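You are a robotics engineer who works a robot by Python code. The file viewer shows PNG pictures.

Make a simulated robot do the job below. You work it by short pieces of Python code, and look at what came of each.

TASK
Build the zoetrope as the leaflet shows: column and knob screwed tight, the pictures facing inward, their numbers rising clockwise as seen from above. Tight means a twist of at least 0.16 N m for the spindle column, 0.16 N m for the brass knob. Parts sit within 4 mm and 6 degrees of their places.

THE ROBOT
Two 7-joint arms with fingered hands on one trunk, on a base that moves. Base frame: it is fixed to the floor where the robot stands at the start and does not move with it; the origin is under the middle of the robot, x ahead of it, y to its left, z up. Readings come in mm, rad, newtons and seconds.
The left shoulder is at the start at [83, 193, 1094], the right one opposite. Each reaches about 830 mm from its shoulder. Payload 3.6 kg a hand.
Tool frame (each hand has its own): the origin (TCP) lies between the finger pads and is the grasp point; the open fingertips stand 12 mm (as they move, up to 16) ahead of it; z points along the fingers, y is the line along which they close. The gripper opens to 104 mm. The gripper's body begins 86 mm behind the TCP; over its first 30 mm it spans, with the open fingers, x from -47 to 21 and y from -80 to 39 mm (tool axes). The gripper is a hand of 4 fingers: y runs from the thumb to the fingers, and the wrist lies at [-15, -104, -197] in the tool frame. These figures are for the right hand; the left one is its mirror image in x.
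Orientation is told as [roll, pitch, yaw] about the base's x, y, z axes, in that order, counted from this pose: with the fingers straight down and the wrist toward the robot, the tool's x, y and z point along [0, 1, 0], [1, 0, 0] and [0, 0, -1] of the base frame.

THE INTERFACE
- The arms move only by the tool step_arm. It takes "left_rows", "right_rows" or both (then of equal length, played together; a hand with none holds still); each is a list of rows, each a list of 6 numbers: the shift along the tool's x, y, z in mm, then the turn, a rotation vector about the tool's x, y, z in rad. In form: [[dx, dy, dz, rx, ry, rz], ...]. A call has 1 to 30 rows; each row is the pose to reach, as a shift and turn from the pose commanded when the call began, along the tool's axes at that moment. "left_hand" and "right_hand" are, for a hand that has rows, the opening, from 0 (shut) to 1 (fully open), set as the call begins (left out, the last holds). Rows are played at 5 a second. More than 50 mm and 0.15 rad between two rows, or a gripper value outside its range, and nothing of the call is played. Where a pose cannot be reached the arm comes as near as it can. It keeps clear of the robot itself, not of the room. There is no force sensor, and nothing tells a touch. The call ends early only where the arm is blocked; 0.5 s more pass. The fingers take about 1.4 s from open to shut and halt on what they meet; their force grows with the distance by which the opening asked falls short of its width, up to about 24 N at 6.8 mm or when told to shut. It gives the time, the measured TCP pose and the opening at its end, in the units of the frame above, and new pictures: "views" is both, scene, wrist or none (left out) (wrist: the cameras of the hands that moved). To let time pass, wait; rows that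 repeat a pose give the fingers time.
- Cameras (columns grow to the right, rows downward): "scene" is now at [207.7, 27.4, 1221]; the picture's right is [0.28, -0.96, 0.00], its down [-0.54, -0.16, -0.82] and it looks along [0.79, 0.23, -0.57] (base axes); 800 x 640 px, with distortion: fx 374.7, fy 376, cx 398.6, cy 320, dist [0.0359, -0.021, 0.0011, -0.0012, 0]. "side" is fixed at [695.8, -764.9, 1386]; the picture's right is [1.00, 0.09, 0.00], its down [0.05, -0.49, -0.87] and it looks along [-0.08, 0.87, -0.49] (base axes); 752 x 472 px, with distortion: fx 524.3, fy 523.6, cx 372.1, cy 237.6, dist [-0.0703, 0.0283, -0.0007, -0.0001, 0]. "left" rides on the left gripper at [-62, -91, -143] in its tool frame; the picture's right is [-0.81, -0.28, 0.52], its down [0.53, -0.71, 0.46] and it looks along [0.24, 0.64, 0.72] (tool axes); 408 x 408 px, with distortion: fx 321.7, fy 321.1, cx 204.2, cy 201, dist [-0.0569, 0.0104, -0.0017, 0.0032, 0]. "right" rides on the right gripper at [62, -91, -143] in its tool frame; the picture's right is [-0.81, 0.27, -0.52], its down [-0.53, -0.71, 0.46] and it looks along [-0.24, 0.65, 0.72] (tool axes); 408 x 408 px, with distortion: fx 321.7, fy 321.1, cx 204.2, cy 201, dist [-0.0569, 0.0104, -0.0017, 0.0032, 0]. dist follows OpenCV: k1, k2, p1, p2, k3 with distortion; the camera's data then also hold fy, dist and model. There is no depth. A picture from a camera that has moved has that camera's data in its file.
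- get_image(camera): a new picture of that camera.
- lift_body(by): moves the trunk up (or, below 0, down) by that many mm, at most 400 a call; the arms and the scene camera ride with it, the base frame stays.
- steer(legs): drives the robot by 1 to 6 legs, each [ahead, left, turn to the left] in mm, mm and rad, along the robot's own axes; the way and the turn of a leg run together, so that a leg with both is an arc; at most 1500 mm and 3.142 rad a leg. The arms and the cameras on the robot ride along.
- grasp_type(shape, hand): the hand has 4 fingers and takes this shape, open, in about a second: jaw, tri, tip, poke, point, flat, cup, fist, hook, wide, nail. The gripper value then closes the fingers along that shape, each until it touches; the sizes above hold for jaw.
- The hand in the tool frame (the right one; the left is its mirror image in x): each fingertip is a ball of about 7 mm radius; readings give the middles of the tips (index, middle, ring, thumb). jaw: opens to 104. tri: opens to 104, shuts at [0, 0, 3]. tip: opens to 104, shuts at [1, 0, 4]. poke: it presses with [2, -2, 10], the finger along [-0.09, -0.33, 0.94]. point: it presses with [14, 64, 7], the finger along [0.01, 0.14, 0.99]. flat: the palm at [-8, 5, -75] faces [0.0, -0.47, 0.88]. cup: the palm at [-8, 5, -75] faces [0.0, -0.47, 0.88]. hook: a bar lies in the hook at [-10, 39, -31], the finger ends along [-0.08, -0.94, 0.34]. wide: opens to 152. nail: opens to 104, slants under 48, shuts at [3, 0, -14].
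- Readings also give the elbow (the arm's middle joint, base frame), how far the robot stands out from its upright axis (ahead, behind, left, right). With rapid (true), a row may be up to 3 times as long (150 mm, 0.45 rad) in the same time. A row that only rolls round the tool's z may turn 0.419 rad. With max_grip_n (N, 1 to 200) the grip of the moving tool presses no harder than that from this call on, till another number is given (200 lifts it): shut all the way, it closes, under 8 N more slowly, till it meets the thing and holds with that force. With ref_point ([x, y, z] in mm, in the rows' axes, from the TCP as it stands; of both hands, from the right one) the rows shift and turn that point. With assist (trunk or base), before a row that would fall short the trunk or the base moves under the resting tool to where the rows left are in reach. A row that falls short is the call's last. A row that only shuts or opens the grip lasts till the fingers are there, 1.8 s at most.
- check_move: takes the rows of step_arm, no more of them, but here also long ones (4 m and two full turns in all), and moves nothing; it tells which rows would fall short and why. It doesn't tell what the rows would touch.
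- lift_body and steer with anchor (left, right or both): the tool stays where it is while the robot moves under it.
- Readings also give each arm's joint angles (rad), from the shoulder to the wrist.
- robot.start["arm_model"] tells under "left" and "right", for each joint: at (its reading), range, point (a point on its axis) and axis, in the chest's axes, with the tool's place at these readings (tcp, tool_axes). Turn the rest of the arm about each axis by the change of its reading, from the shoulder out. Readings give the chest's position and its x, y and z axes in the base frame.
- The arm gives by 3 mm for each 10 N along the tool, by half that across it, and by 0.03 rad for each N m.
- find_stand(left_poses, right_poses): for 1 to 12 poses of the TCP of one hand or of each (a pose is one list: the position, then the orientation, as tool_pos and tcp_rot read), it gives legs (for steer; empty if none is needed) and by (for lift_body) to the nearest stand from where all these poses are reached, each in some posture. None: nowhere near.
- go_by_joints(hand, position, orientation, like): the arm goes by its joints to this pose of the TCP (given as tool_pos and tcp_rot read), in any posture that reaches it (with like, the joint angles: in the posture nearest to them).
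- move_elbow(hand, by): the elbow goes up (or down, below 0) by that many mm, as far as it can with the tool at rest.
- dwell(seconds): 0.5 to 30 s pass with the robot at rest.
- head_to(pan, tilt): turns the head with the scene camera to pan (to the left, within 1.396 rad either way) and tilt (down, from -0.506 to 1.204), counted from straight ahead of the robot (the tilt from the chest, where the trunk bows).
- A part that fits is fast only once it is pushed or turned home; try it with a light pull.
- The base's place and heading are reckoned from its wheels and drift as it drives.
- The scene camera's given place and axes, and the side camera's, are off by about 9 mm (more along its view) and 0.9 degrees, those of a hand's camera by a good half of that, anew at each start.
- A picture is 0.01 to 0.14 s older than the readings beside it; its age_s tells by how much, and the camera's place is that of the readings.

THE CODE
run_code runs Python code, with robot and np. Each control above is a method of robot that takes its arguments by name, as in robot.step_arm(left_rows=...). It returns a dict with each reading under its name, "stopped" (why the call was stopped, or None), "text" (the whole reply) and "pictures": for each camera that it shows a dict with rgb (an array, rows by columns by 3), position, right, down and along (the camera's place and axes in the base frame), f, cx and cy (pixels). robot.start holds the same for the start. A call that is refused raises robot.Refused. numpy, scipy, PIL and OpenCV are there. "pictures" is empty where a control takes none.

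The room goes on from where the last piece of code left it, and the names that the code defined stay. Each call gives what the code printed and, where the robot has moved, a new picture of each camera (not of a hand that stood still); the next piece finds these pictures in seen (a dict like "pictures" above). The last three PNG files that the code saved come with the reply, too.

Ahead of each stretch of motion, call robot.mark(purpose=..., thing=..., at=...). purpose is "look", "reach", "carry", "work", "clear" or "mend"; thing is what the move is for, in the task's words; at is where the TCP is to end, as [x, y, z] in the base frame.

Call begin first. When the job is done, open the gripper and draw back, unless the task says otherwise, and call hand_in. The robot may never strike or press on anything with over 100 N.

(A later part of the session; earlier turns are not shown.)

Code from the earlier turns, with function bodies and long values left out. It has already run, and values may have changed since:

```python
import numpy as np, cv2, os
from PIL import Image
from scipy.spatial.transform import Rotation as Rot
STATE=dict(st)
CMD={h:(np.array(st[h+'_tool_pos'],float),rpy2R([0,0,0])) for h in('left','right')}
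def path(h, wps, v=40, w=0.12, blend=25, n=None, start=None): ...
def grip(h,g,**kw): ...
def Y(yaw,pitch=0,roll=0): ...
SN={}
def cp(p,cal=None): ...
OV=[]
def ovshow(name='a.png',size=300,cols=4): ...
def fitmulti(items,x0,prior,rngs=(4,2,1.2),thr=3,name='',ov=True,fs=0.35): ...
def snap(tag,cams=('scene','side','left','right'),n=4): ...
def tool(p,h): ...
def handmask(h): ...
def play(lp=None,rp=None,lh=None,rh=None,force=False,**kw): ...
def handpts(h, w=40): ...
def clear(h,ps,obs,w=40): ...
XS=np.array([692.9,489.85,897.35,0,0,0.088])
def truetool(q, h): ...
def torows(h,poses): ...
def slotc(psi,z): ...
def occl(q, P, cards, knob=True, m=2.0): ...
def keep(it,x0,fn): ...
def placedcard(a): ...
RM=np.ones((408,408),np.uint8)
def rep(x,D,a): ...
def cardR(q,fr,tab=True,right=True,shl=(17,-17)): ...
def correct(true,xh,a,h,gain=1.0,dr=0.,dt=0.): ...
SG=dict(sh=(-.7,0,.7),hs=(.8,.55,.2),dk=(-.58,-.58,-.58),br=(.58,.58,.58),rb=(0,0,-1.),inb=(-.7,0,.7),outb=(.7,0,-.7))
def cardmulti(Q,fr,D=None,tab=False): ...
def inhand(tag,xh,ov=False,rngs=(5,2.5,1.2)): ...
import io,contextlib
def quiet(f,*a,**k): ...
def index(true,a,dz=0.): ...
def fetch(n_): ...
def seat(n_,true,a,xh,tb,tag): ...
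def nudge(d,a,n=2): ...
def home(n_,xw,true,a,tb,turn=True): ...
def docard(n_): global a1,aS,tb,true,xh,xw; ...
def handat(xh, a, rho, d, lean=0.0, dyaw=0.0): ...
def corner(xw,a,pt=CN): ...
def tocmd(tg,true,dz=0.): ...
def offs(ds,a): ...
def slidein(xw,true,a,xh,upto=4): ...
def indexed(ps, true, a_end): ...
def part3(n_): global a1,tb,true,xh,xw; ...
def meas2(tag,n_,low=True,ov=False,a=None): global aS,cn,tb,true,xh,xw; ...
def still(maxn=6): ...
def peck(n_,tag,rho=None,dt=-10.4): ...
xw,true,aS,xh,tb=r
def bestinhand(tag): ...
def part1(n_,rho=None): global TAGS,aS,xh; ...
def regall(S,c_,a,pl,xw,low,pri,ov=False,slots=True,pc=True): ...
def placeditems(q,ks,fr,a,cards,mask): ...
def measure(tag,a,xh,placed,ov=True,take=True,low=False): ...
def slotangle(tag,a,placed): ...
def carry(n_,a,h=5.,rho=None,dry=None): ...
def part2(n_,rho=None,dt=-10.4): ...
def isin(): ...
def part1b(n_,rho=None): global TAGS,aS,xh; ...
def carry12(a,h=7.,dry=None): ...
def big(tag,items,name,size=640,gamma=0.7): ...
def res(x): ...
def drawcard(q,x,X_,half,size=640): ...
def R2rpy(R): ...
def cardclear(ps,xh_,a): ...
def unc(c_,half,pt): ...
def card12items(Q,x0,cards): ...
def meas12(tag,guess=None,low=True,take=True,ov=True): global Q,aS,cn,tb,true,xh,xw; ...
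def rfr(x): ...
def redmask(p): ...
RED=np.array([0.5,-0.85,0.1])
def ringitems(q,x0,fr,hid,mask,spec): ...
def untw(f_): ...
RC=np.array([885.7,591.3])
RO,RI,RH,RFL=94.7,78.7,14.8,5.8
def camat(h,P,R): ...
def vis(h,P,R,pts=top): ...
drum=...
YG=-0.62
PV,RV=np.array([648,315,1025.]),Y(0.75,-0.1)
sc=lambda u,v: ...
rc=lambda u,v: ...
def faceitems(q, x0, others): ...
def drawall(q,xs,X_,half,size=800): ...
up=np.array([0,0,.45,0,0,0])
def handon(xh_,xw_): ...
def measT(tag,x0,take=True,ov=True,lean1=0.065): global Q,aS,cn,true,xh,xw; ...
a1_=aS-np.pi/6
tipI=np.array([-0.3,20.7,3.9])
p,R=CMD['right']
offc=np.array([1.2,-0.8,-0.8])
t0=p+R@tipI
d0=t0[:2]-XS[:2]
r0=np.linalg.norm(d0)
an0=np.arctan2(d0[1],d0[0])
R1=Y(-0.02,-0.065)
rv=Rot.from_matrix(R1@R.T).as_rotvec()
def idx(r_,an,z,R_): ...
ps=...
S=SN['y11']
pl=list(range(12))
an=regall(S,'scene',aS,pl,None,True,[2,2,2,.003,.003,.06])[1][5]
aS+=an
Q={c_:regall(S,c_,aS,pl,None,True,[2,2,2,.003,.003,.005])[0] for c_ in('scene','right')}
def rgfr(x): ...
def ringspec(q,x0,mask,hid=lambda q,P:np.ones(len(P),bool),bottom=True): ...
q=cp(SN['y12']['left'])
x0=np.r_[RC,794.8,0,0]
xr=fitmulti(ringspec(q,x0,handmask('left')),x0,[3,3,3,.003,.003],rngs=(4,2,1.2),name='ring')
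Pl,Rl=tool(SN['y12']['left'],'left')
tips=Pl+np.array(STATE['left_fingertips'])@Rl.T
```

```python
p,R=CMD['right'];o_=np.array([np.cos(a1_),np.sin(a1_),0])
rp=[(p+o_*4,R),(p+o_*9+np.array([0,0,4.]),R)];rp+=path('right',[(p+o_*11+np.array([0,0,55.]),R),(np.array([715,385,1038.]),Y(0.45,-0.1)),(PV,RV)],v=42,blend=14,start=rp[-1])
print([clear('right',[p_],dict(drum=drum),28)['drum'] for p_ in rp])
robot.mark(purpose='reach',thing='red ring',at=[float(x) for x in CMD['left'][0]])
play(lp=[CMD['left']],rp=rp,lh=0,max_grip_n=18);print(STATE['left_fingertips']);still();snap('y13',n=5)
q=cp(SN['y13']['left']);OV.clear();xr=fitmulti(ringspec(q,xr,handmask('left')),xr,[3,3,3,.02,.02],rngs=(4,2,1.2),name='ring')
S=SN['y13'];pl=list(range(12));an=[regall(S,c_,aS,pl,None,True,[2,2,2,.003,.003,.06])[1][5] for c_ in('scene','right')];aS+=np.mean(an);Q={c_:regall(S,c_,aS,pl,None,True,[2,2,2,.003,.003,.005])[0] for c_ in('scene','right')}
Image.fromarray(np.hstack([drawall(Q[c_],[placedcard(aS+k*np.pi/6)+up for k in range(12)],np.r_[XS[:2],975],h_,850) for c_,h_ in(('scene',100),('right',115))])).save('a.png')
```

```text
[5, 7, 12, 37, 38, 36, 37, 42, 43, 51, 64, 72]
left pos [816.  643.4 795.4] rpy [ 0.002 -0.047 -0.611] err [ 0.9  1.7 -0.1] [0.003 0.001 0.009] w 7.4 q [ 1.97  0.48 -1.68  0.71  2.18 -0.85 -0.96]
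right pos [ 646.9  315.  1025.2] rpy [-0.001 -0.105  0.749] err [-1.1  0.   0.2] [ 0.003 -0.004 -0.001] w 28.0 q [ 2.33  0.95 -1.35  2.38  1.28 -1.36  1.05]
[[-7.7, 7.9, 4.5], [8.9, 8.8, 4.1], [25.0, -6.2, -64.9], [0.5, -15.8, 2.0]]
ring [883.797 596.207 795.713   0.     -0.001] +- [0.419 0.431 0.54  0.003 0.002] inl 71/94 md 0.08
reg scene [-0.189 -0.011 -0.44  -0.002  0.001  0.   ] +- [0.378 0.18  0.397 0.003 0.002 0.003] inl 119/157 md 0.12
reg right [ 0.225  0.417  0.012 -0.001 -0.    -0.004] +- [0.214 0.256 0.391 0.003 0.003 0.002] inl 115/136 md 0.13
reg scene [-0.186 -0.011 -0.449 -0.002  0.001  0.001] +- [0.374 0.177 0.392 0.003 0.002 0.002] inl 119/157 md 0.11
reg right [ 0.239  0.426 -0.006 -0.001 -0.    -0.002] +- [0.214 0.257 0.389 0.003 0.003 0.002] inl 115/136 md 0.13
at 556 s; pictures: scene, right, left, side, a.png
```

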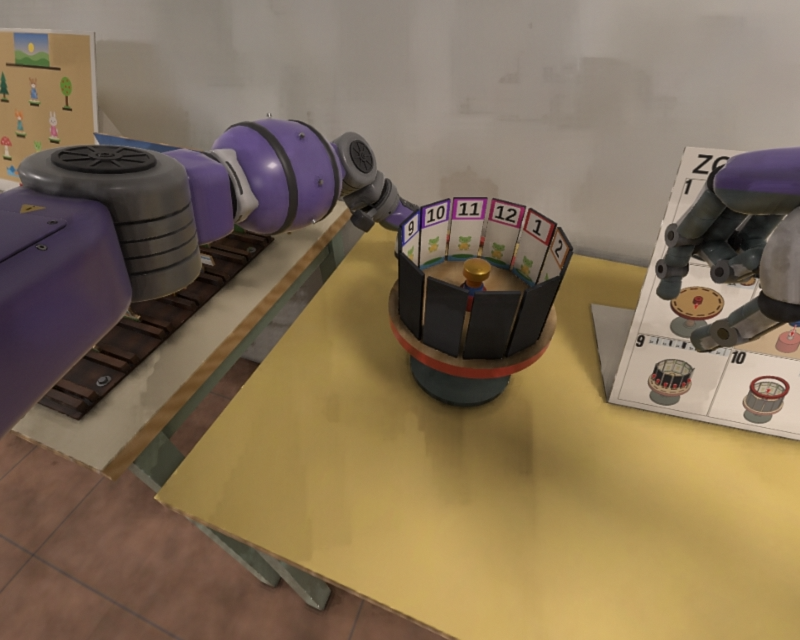

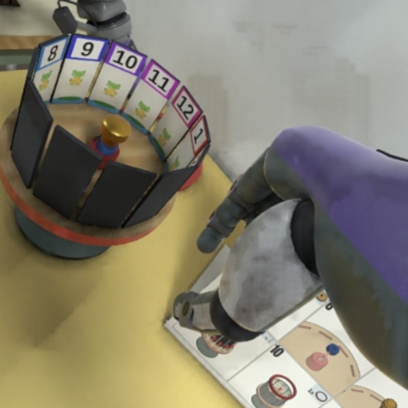

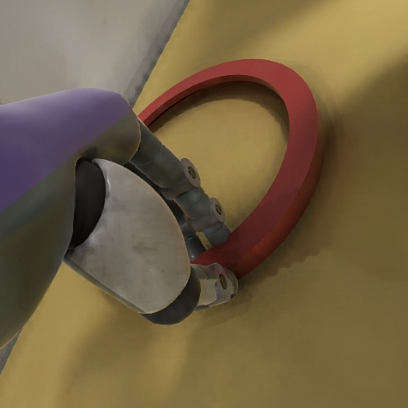

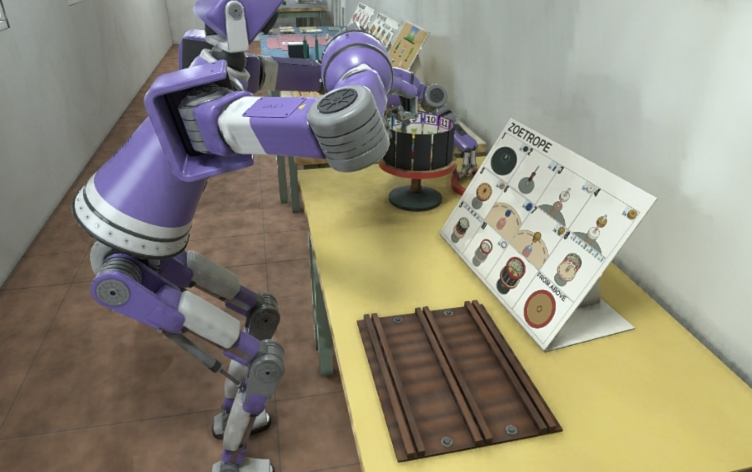

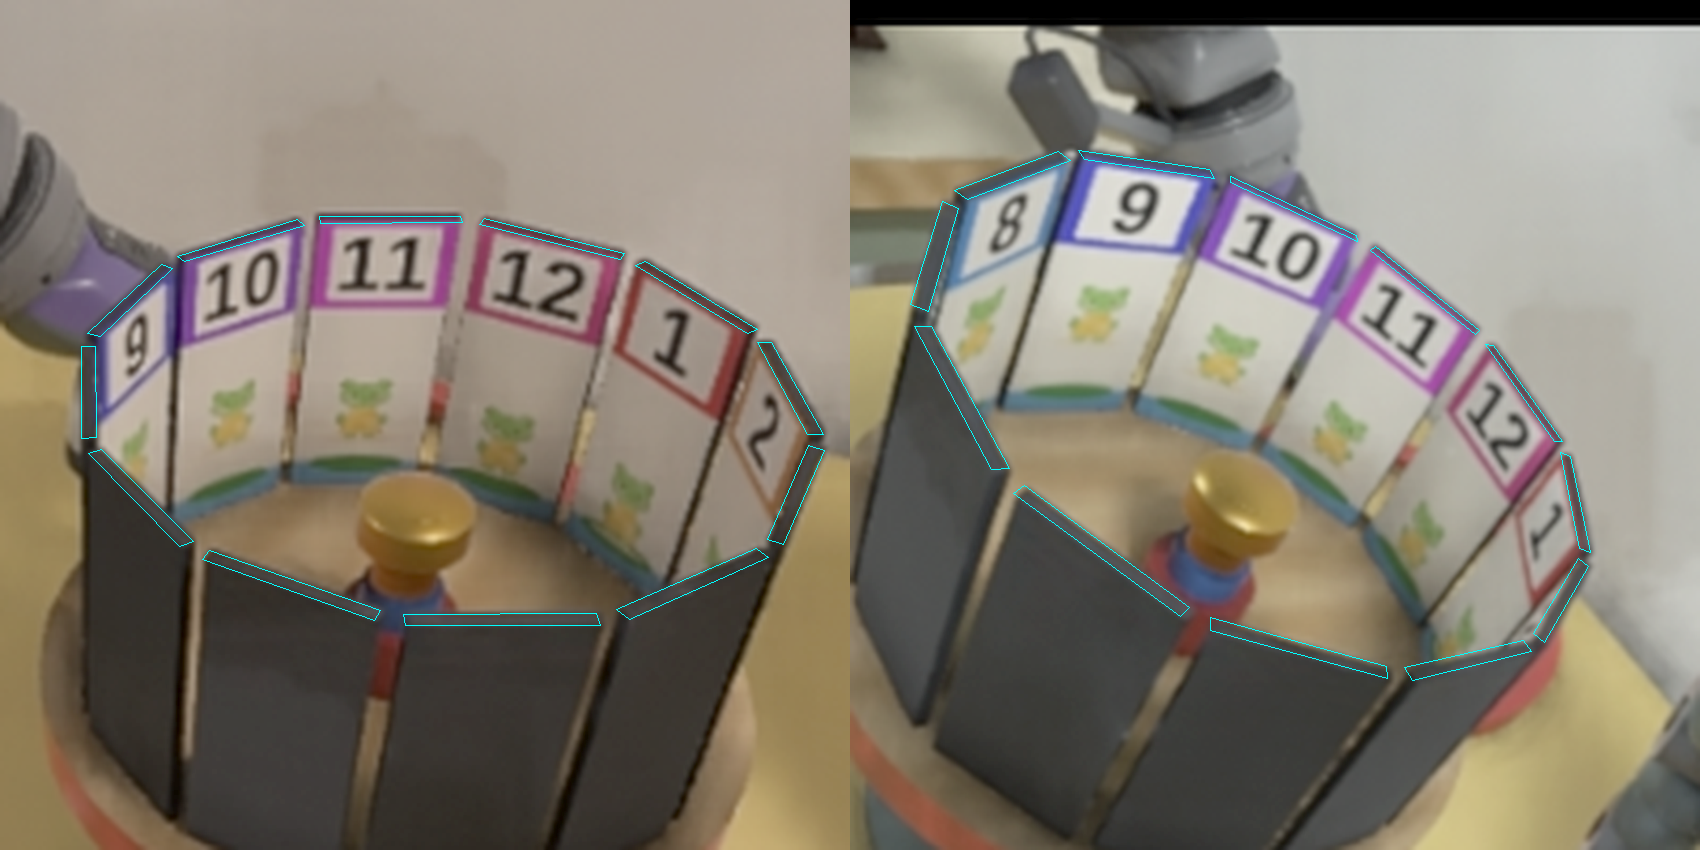

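```python
robot.mark(purpose='carry',thing='red ring',at=[float(x) for x in np.r_[XS[:2]-83*np.array([np.cos(YG),np.sin(YG)]),993]])
p,R=CMD['left'];Pl0,Rl0=tool(SN['y13']['left'],'left');c0,R0_=rgfr(xr);RINGH=(Rl0.T@(c0-Pl0),Rl0.T@R0_[:,2]);print(RINGH)
play(lp=[(p+np.array([0,0,z]),R) for z in(4,14,30)]);print(STATE['left_fingertips']);still();snap('y14',('left',),5)
def ringguess(P_,R_):
    n=R_@RINGH[1];return np.r_[P_+R_@RINGH[0],-n[1],n[0]]
q=cp(SN['y14']['left']);Pl,Rl=tool(SN['y14']['left'],'left');x0=ringguess(Pl,Rl);OV.clear()
xr=fitmulti(ringspec(q,x0,handmask('left')),x0,[3,3,6,.06,.06],rngs=(9,5,2.5,1.2),name='ring');print(x0.round(3));ovshow('a.png',700,1)
```

```text
(array([ 0.233, 82.528,  3.569]), array([ 0.001,  0.046, -0.999]))
left pos [814.1 643.2 825.3] rpy [ 0.002 -0.047 -0.611] err [-1.   1.5 -0.2] [0.003 0.001 0.009] w 7.4 q [ 2.03  0.52 -1.68  0.79  2.15 -0.88 -0.9 ]
[[-7.7, 7.9, 4.5], [8.9, 8.8, 4.1], [26.0, -3.8, -65.1], [0.5, -15.8, 2.0]]
ring [881.74  595.694 825.682  -0.016   0.005] +- [0.44  0.468 0.566 0.004 0.002] inl 70/89 md 0.07
[881.897 596.007 825.613   0.     -0.001]
at 557 s; pictures: scene, left, side, a.png
```

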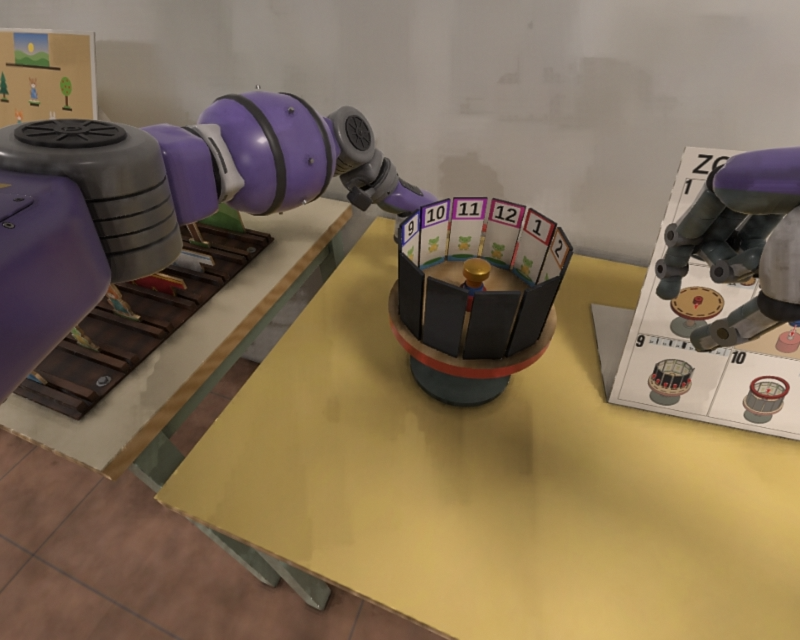

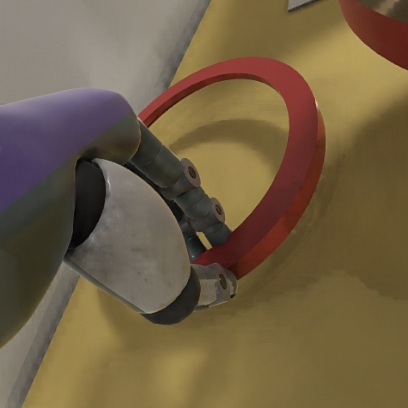

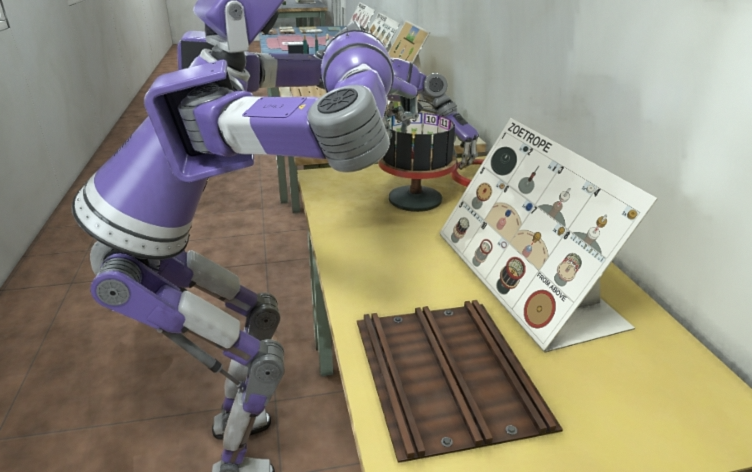

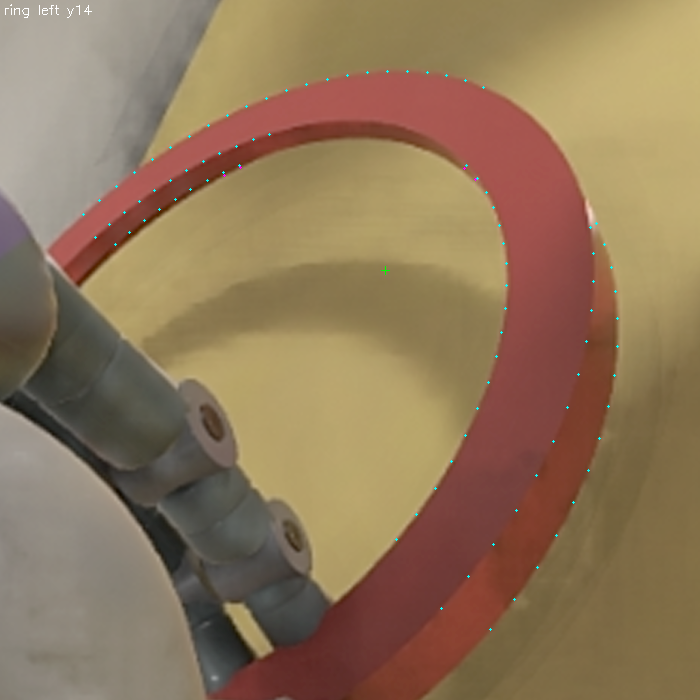

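```python
c0,R0_=rgfr(xr);RINGH=(Rl.T@(c0-Pl),Rl.T@R0_[:,2])
def ringhand(centre,R0=None,n=(0,0,1.)):
    R0=CMD['left'][1] if R0 is None else R0;v=R0@RINGH[1];rv=np.cross(v,n);R=Rot.from_rotvec(rv).as_matrix()@R0;return (np.array(centre)-R@RINGH[0],R)
p,R=CMD['left'];tg=ringhand(np.r_[XS[:2],1009.5],Rl);Rc=tg[1]@Rl.T@R;tg=(tg[0],Rc);print(tg[0],R2rpy(Rc))
ps=path('left',[(np.r_[p[:2],1035],Rc),(tg[0]+np.array([0,0,24.]),Rc),tg],v=40,blend=16);ps=ps[:-1]+[(0.3*ps[-2][0]+0.7*ps[-1][0],Rc),ps[-1]]
an_=np.arange(0,6.28,0.05);rp_=np.array([[r_*np.cos(a),r_*np.sin(a),z] for a in an_ for r_,z in((RO,-RH),(RO,0))]);from scipy.spatial import cKDTree
dr2=np.array([[XS[0]+r_*np.cos(a),XS[1]+r_*np.sin(a),z] for a in an_ for r_,z in [(88,z) for z in range(900,988,4)]+[(88,986.5),(98,897),(98,881),(98,889)]]);Tr=cKDTree(dr2)
fine=[(ps[i][0]*(1-t_)+ps[i+1][0]*t_,ps[i+1][1]) for i in range(len(ps)-1) for t_ in(0.25,0.5,0.75,1)]
print(len(ps),[round(Tr.query(p_+R_@RINGH[0]+rp_)[0].min()) for p_,R_ in fine][::2],clear('left',fine[:-6],dict(drum=dr2[::9]),10))
Hl,rl=handpts('left',10);Hr,rr_=handpts('right',30);b_,B_=CMD['right'];print('ring to right hand',(np.linalg.norm((tg[0]+Rc@RINGH[0]+rp_)[:,None]-(b_+Hr@B_.T)[None],axis=2)-rr_).min())
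play(lp=ps);print(STATE['left_fingertips']);still();snap('y15',n=5)
```

```text
[ 625.26   537.359 1009.526] [ 0.016 -0.045 -0.621]
14 [35, 24, 23, 23, 31, 33, 33, 33, 32, 37, 37, 33, 34, 33, 33, 33, 33, 33, 33, 33, 30, 25, 21, 16, 13, 11] {'drum': 21, 'wall': 141}
ring to right hand 55.876557543349584
left pos [ 626.   538.2 1007.9] rpy [ 0.014 -0.04  -0.611] err [ 0.7  0.8 -1.6] [0.001 0.005 0.01 ] w 6.4 q [ 2.58  1.06 -1.79  2.03  1.8  -0.94  0.04]
[[-9.4, 6.2, 3.8], [8.2, 8.4, 4.0], [26.1, -3.5, -65.1], [0.4, -15.1, 3.7]]
at 560 s; pictures: scene, left, side
```

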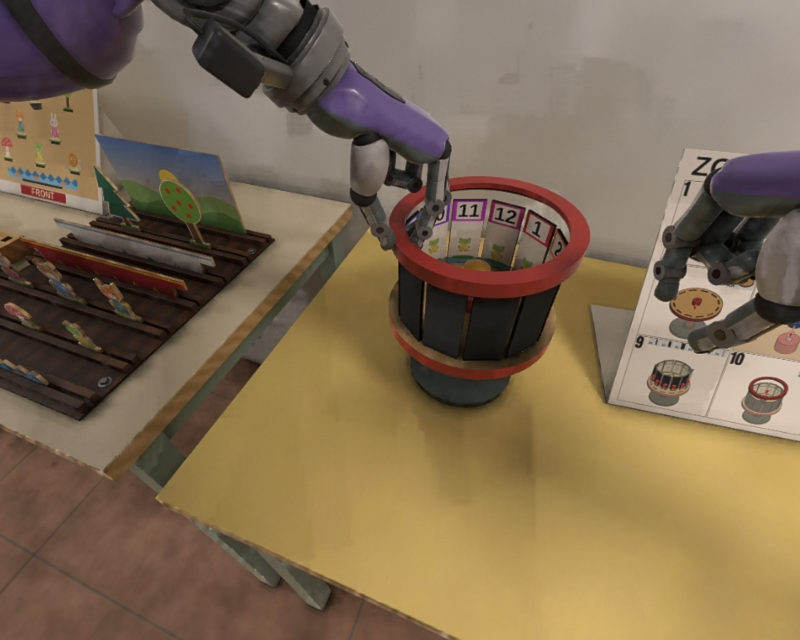

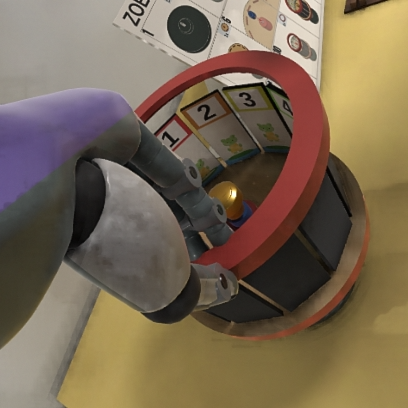

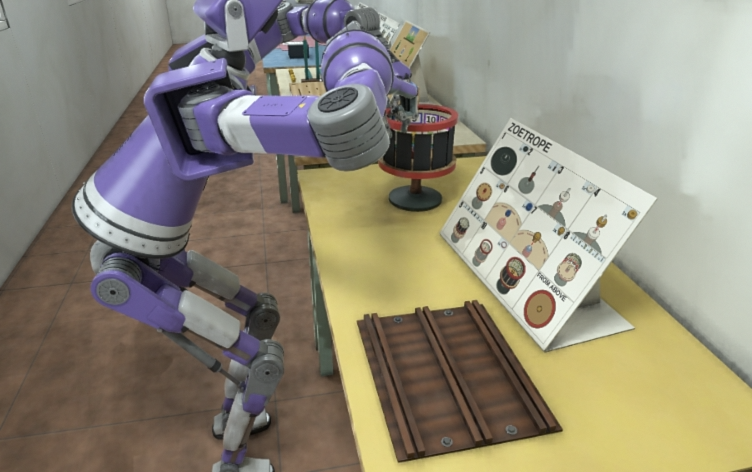

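```python
_occl0=occl;RINGX=[None]
def ringhid(q,P,xr_,m=2.5):
    o=np.array(q['position']);ok=np.ones(len(P),bool)
    for z in(xr_[2],xr_[2]-7,xr_[2]-RH):
        t_=(z-o[2])/(P[:,2]-o[2]);H=o+(P-o)*t_[:,None];r_=np.linalg.norm(H[:,:2]-xr_[:2],axis=1);ok&=~((t_>0)&(t_<1)&(r_>(RI if z>xr_[2]-8 else 89)-m)&(r_<RO+m))
    return ok
def occl(q,P,cards,knob=True,m=2.0):
    ok=_occl0(q,P,cards,knob,m)
    return ok if RINGX[0] is None else ok&ringhid(q,P,RINGX[0])
def handhid(q,P,h,w_=8):
    Hp,rad=handpts(h,w_);p_,R_=CMD[h];C=p_+Hp@R_.T;o=np.array(q['position']);d=P-o;L=np.linalg.norm(d,axis=1);d=d/L[:,None];ok=np.ones(len(P),bool)
    extra=[(C[0]+C[3])/2,(C[1]+C[4])/2,(C[2]+C[8])/2]
    for c,r_ in list(zip(C,rad))+[(e,12) for e in extra]:
        s=d@(c-o);ok&=~((s>30)&(s<L+10)&(np.linalg.norm(o+d*s[:,None]-c,axis=1)<r_+4))
    return ok
def measR(tag,x0,take=True,ov=True,held=True,cams=('scene','left','right')):
    global aS,Q,xr,trueL,RINGH
    if take: still();snap(tag,n=5)
    S=SN[tag];b=io.StringIO();pl=list(range(12));RINGX[0]=x0;OV.clear()
    with contextlib.redirect_stdout(b):
        an=[regall(S,c_,aS,pl,None,True,[2,2,2,.003,.003,.06])[1][5] for c_ in('scene','right')];aS+=np.mean(an)
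        Q={c_:regall(S,c_,aS,pl,None,True,[2,2,2,.003,.003,.005],ov=ov)[0] for c_ in cams}
    print('\n'.join([l for l in b.getvalue().split('\n') if l.startswith('reg')][-len(cams):]));RINGX[0]=None
    def items(x):
        its=[]
        for c_,q in Q.items():
            hid=(lambda q,P:handhid(q,P,'left')) if c_!='left' else (lambda q,P:np.ones(len(P),bool))
            sp=[(0.,RO,[(85,275)],1,RED),(0.,RI,[(-75,75)],-1,RED),(-RH,RO,[(-65,65)],1,(0.85,-0.3,-0.3))]
            if c_=='left': sp+=[(0.,RO,[(-50,50)],1,SG['br'])]
            its+=ringitems(q,x,rgfr,hid,{'right':RM,'left':handmask('left'),'scene':None}[c_],sp)
        return its
    x=fitmulti(items(x0),x0,[4,4,4,.04,.04],rngs=(6,3),name='ring0',ov=False);xr=fitmulti(items(x),x,[2,2,2,.03,.03],rngs=(2,1.2),name='ring',ov=ov)
    print('disc %.3f'%aS,'offset',(xr[:2]-XS[:2]).round(2),'flange underside over card tops %.2f'%(xr[2]-RFL-986.5),'tilt',xr[3:].round(4))
    if held:
        trueL=truetool(Q['left'],'left');c0,R0_=rgfr(xr);RINGH=(trueL[1].T@(c0-trueL[0]),trueL[1].T@R0_[:,2]);print('in hand',RINGH,'off',(trueL[0]-CMD['left'][0]).round(2))
    if ov: ovshow('a.png',480,3)
measR('y15',ringguess(*tool(SN['y15']['left'],'left')),take=False)
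```

```text
Traceback (most recent call last):
  File "code249", line 21, in measR
    an=[regall(S,c_,aS,pl,None,True,[2,2,2,.003,.003,.06])[1][5] for c_ in('scene','right')];aS+=np.mean(an)
        ~~~~~~^^^^^^^^^^^^^^^^^^^^^^^^^^^^^^^^^^^^^^^^^^^^
  File "code196", line 22, in regall
    q=cp(S[c_]);c=XS[:3].copy();fr=lambda x:(c+x[:3],Rot.from_rotvec(x[3:6]).as_matrix());z=np.zeros(6);mask={'right':RM,'left':handmask('left'),'scene':None}[c_]
  File "code10", line 4, in cp
    q=adj(p,(cal or CAL)[p['cam']]);return q
  File "code7", line 17, in adj
    q=dict(p);R=Rc(p);Rn=Rot.from_rotvec(d[3:]).as_matrix().T@R
                ~~^^^
TypeError: 'numpy.ndarray' object is not callable
at 560 s; pictures: none, as the robot has not moved
```

```python
RCMD=Rc
def Rc(p): return np.array([p['right'],p['down'],p['along']],float)
measR('y15',ringguess(*tool(SN['y15']['left'],'left')),take=False)
```

```text
reg scene [-0.056  0.093 -0.788 -0.003  0.002 -0.   ] +- [0.403 0.186 0.471 0.004 0.004 0.003] inl 92/131 md 0.15
reg left [ 0.14  -0.552  0.085  0.001 -0.     0.005] +- [0.285 0.294 0.766 0.005 0.003 0.002] inl 66/78 md 0.10
reg right [ 0.337 -0.018  0.284 -0.001  0.     0.001] +- [0.244 0.257 0.431 0.003 0.003 0.003] inl 81/114 md 0.13
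ring0 [ 691.707  488.592 1009.963   -0.014   -0.031] +- [0.091 0.073 0.083 0.001 0.001] inl 219/270 md 0.21
ring [ 691.673  488.569 1009.96    -0.014   -0.031] +- [0.113 0.091 0.107 0.001 0.001] inl 222/273 md 0.20
disc 0.132 offset [-1.23 -1.28] flange underside over card tops 17.66 tilt [-0.014 -0.031]
in hand (array([-3.474, 82.761,  1.119]), array([ 0.006,  0.007, -1.   ])) off [ 0.86  1.81 -1.74]
at 560 s; pictures: a.png
```

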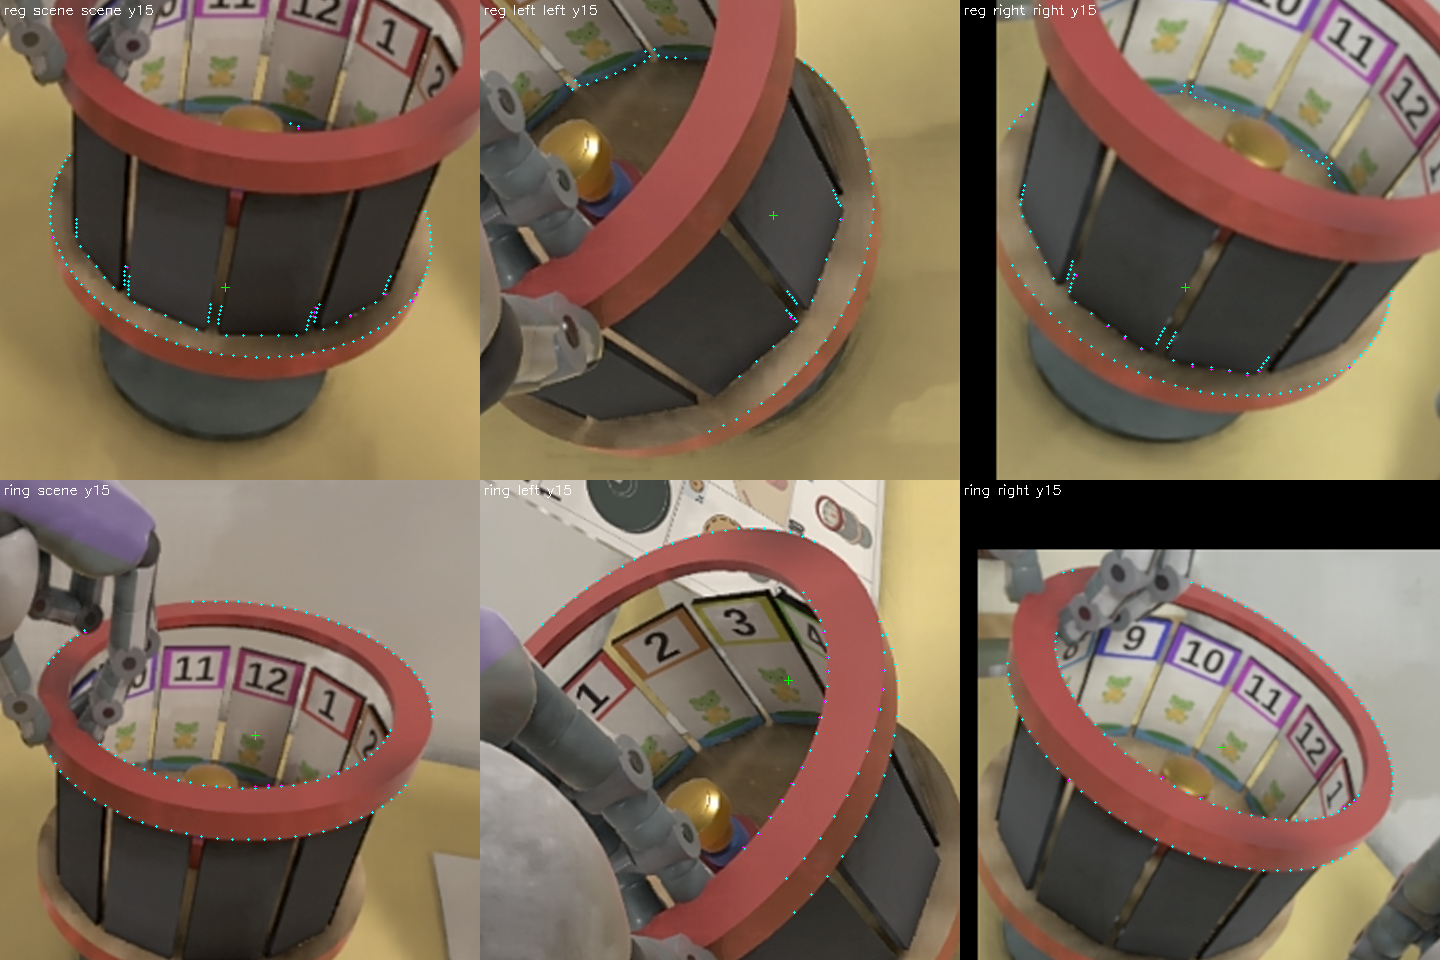

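```python
def ringcmd(h_,dxy=(0,0)):
    tg=ringhand(np.r_[XS[:2]+np.array(dxy),986.5+RFL+h_],trueL[1]);pc,Rq=CMD['left'];return (pc+tg[0]-trueL[0],tg[1]@trueL[1].T@Rq)
ps=[ringcmd(h_) for h_ in(15,11.5,8,5)];print(np.round(torows('left',ps),3))
play(lp=ps);print(STATE['left_fingertips']);measR('y16',np.r_[XS[:2],986.5+RFL+5,0,0])
```

```text
[[ 1.751  0.23  -0.04   0.033 -0.007  0.   ]
 [ 1.695  0.072  3.456  0.033 -0.007  0.   ]
 [ 1.64  -0.085  6.952  0.033 -0.007  0.   ]
 [ 1.593 -0.22   9.948  0.033 -0.007  0.   ]]
left pos [627.8 540.7 999.5] rpy [ 0.012 -0.012 -0.611] err [ 1.3  2.  -0.1] [ 0.002 -0.002  0.01 ] w 6.4 q [ 2.57  1.04 -1.8   2.02  1.79 -0.96  0.04]
[[-9.4, 6.2, 3.8], [8.2, 8.4, 4.0], [26.1, -3.5, -65.1], [0.4, -15.1, 3.7]]
reg scene [-0.106  0.131 -0.697 -0.002  0.002  0.   ] +- [0.391 0.18  0.423 0.003 0.003 0.003] inl 110/148 md 0.14
reg left [ 1.008  0.113  0.103  0.    -0.001  0.004] +- [0.284 0.301 0.703 0.004 0.004 0.003] inl 65/79 md 0.09
reg right [ 0.374 -0.093  0.369 -0.002  0.001 -0.   ] +- [0.234 0.265 0.412 0.003 0.003 0.002] inl 94/123 md 0.13
ring0 [692.847 490.383 999.239   0.002  -0.008] +- [0.093 0.077 0.091 0.001 0.001] inl 211/272 md 0.22
ring [692.794 490.359 999.255   0.002  -0.008] +- [0.107 0.092 0.108 0.001 0.001] inl 222/271 md 0.20
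disc 0.133 offset [-0.11  0.51] flange underside over card tops 6.96 tilt [ 0.002 -0.008]
in hand (array([-3.394, 82.775,  1.094]), array([ 0.005,  0.006, -1.   ])) off [ 0.67  2.23 -0.14]
at 561 s; pictures: scene, left, side, a.png
```

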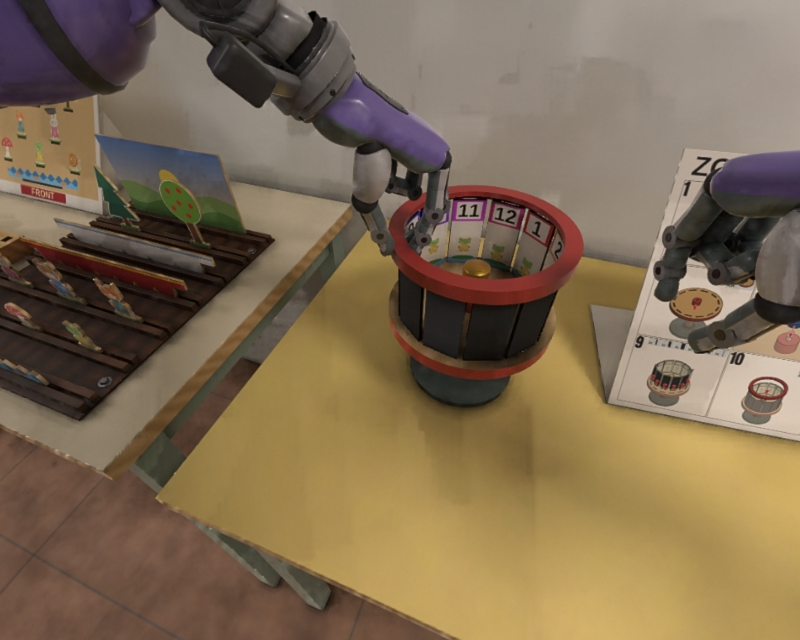

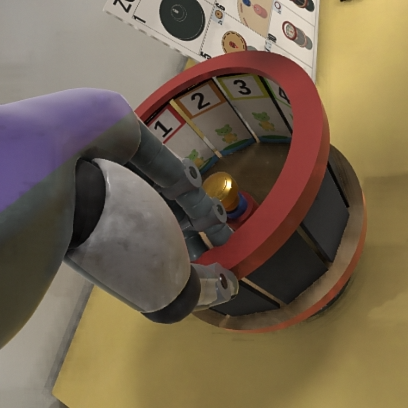

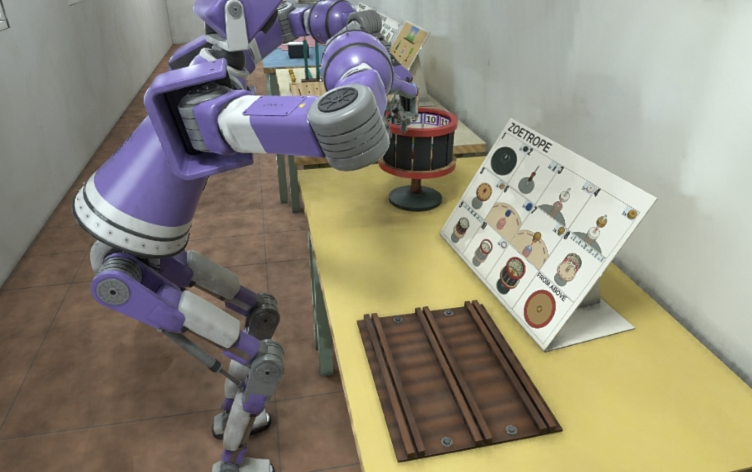

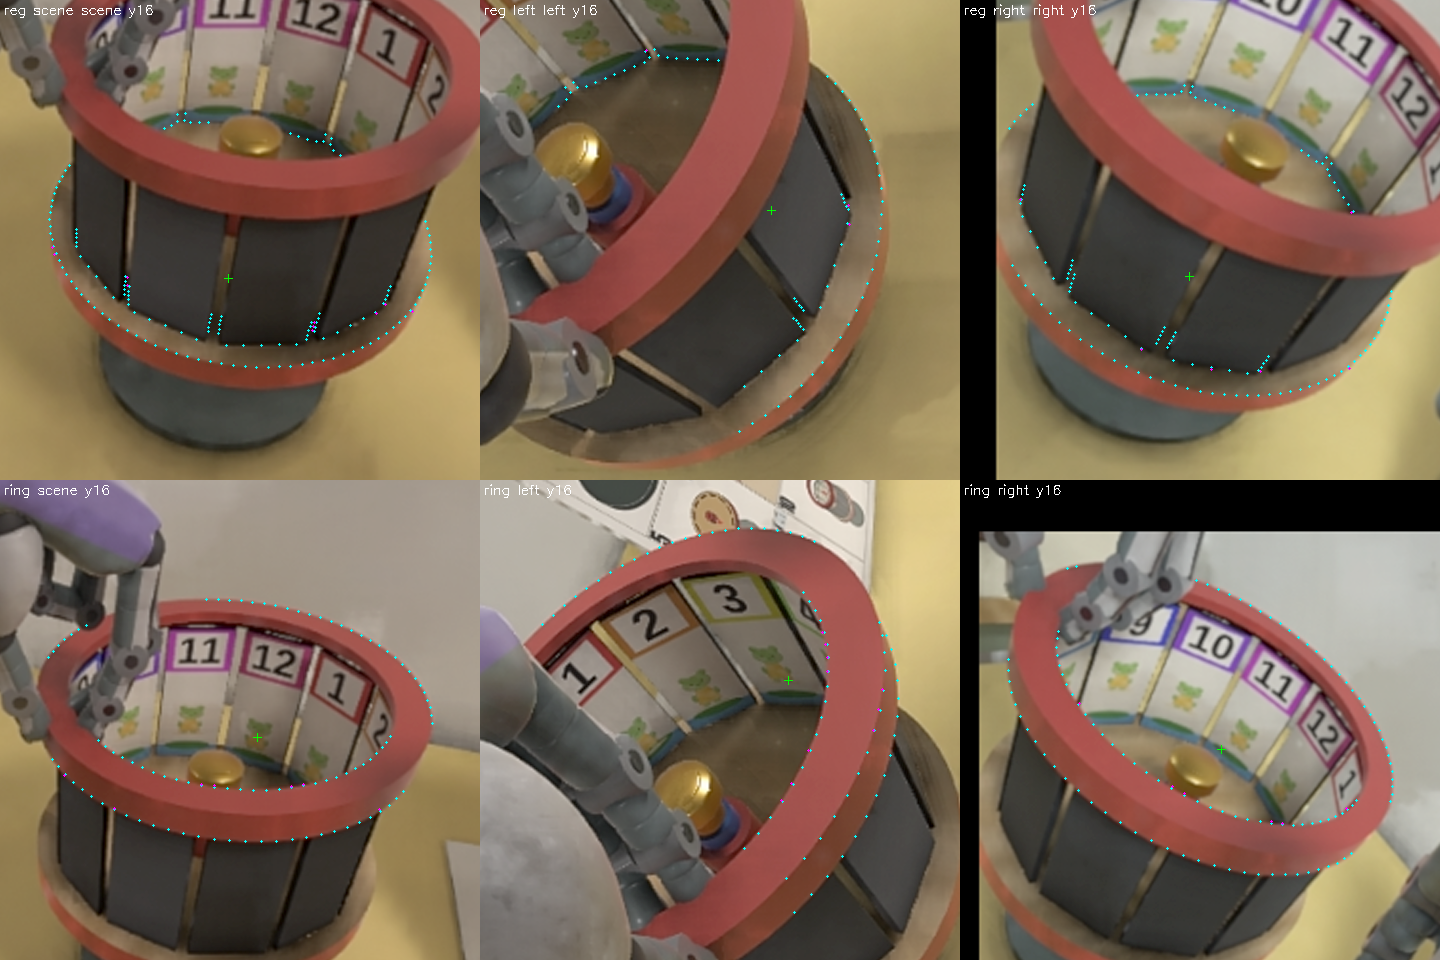

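```python
ps=[ringcmd(h_) for h_ in(5,2.2,0.5,-0.3)]
play(lp=ps);print(STATE['left_fingertips']);measR('y17',np.r_[XS[:2],986.5+RFL,0,0])
```

```text
left pos [627.2 539.6 993.6] rpy [ 0.006 -0.009 -0.61 ] err [0.6 1.5 0.9] [ 0.002 -0.004  0.011] w 6.5 q [ 2.55  1.04 -1.8   2.02  1.78 -0.95  0.04]
[[-9.4, 6.2, 3.8], [8.2, 8.4, 4.0], [26.1, -3.5, -65.1], [0.4, -15.1, 3.7]]
reg scene [-0.29   0.141 -0.366 -0.01  -0.005  0.001] +- [0.396 0.188 0.422 0.003 0.003 0.003] inl 114/151 md 0.10
reg left [ 0.213 -0.224  0.505 -0.003 -0.014  0.008] +- [0.493 0.536 1.338 0.009 0.006 0.004] inl 62/75 md 0.09
reg right [ 0.391 -0.048  0.423 -0.009 -0.005 -0.   ] +- [0.228 0.274 0.41  0.003 0.003 0.002] inl 94/127 md 0.15
ring0 [694.251 489.122 993.469   0.003  -0.004] +- [0.132 0.082 0.112 0.001 0.001] inl 193/273 md 0.24
ring [693.918 489.074 993.612   0.004  -0.004] +- [0.167 0.097 0.131 0.001 0.001] inl 201/273 md 0.19
disc 0.135 offset [ 1.02 -0.78] flange underside over card tops 1.31 tilt [ 0.004 -0.004]
in hand (array([-3.775, 82.697,  0.198]), array([-0.005, -0.005, -1.   ])) off [2.11 1.9  1.38]
at 562 s; pictures: scene, left, side, a.png
```

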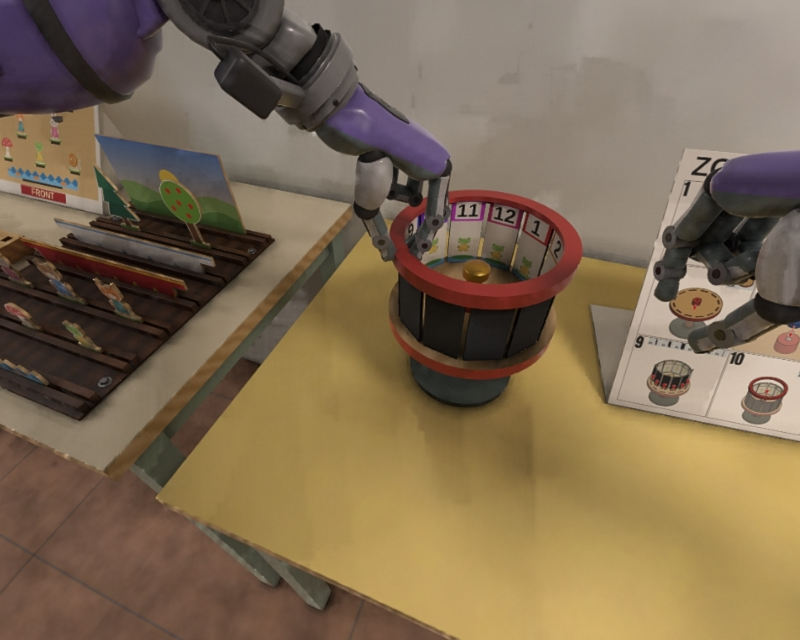

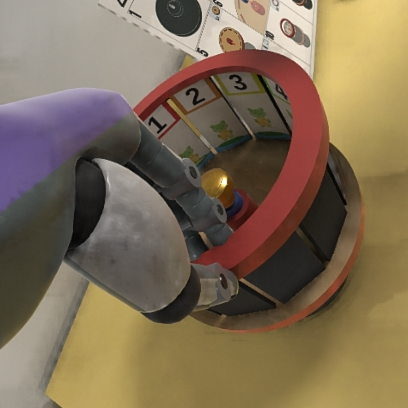

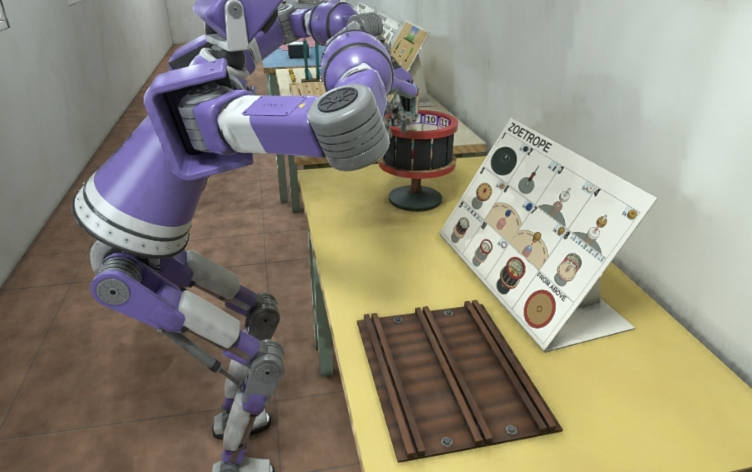

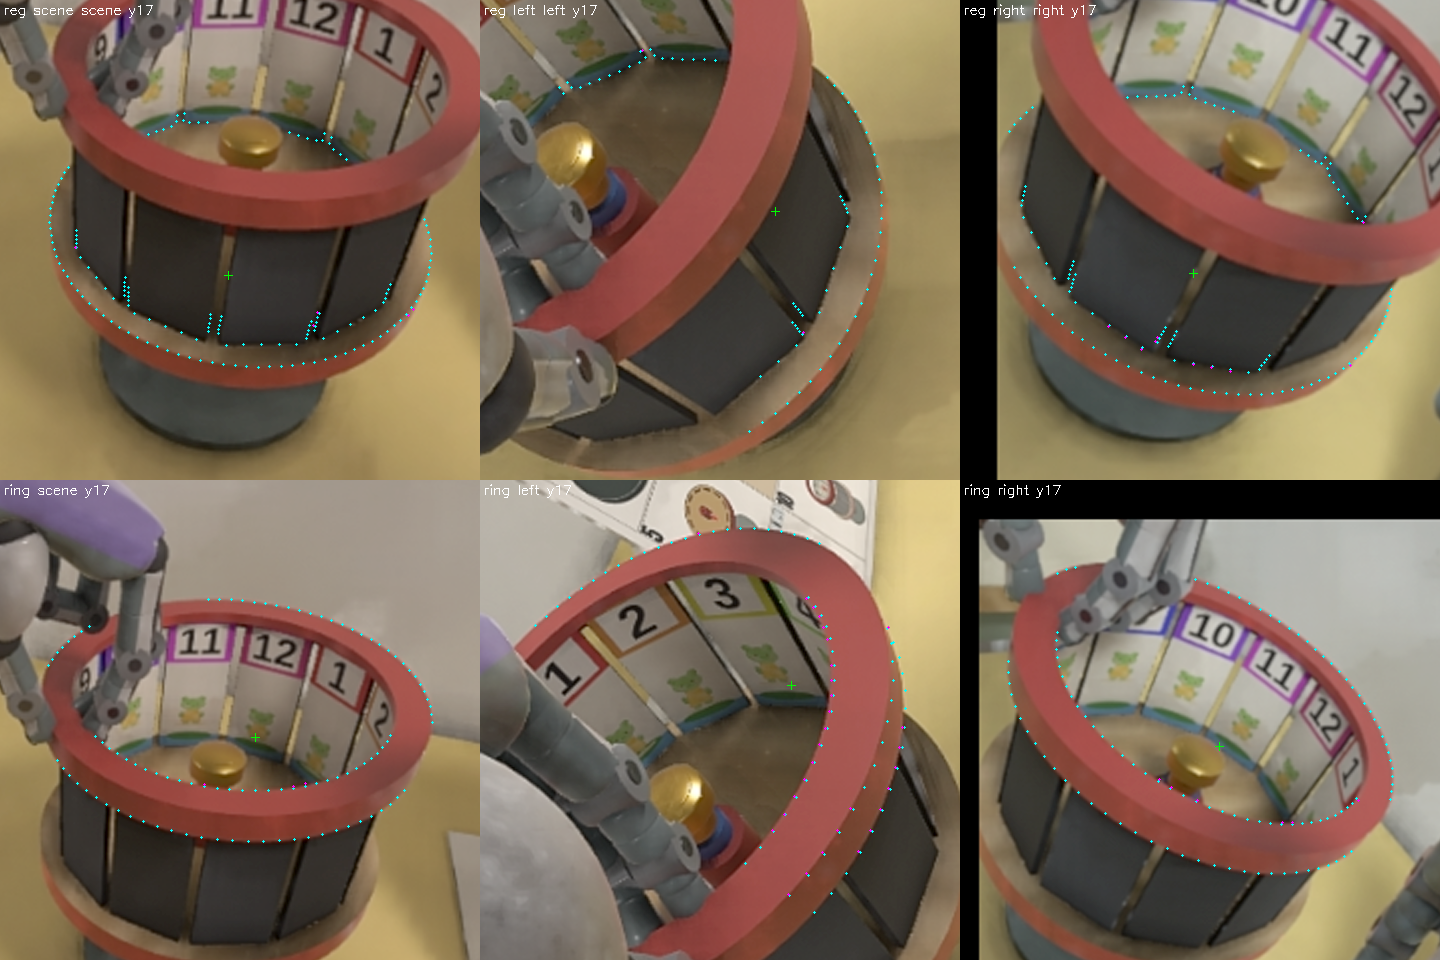

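```python
robot.mark(purpose='clear',thing='red ring',at=[560.,640.,1050.])
grip('left',0.42,max_grip_n=200);print(STATE['left_fingertips']);measR('y18',np.r_[XS[:2],986.5+RFL+0.8,0,0],held=False)
Pl,Rl=tool(SN['y18']['left'],'left');tips=Pl+np.array(STATE['left_fingertips'])@Rl.T;print([(round(np.linalg.norm(t_[:2]-xr[:2]),1),round(t_[2]-xr[2],1)) for t_ in tips])
```

```text
left pos [627.4 539.8 992.1] rpy [ 0.006 -0.009 -0.61 ] err [ 0.8  1.7 -0.6] [ 0.002 -0.004  0.011] w 42.8 q [ 2.55  1.04 -1.8   2.02  1.78 -0.94  0.04]
[[-8.0, 29.1, 4.9], [9.6, 28.7, 3.3], [24.8, -6.5, -56.0], [0.0, -30.3, 3.2]]
reg scene [ 0.076 -0.037 -0.593 -0.003  0.002  0.   ] +- [0.402 0.185 0.435 0.003 0.003 0.002] inl 113/150 md 0.13
reg left [ 0.633 -0.087 -0.11   0.    -0.002  0.007] +- [0.334 0.383 0.845 0.004 0.004 0.003] inl 64/75 md 0.09
reg right [ 0.68  -0.043  0.211 -0.001  0.001  0.   ] +- [0.222 0.259 0.395 0.003 0.003 0.003] inl 92/127 md 0.12
ring0 [693.401 489.321 993.646   0.003  -0.002] +- [0.089 0.069 0.091 0.001 0.001] inl 226/272 md 0.18
ring [693.366 489.306 993.655   0.003  -0.003] +- [0.111 0.084 0.112 0.001 0.001] inl 228/274 md 0.19
disc 0.133 offset [ 0.47 -0.54] flange underside over card tops 1.35 tilt [ 0.003 -0.003]
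[(np.float64(54.0), np.float64(-6.2)), (np.float64(55.9), np.float64(-4.5)), (np.float64(94.3), np.float64(54.5)), (np.float64(113.3), np.float64(-5.0))]
at 564 s; pictures: scene, left, side, a.png
```

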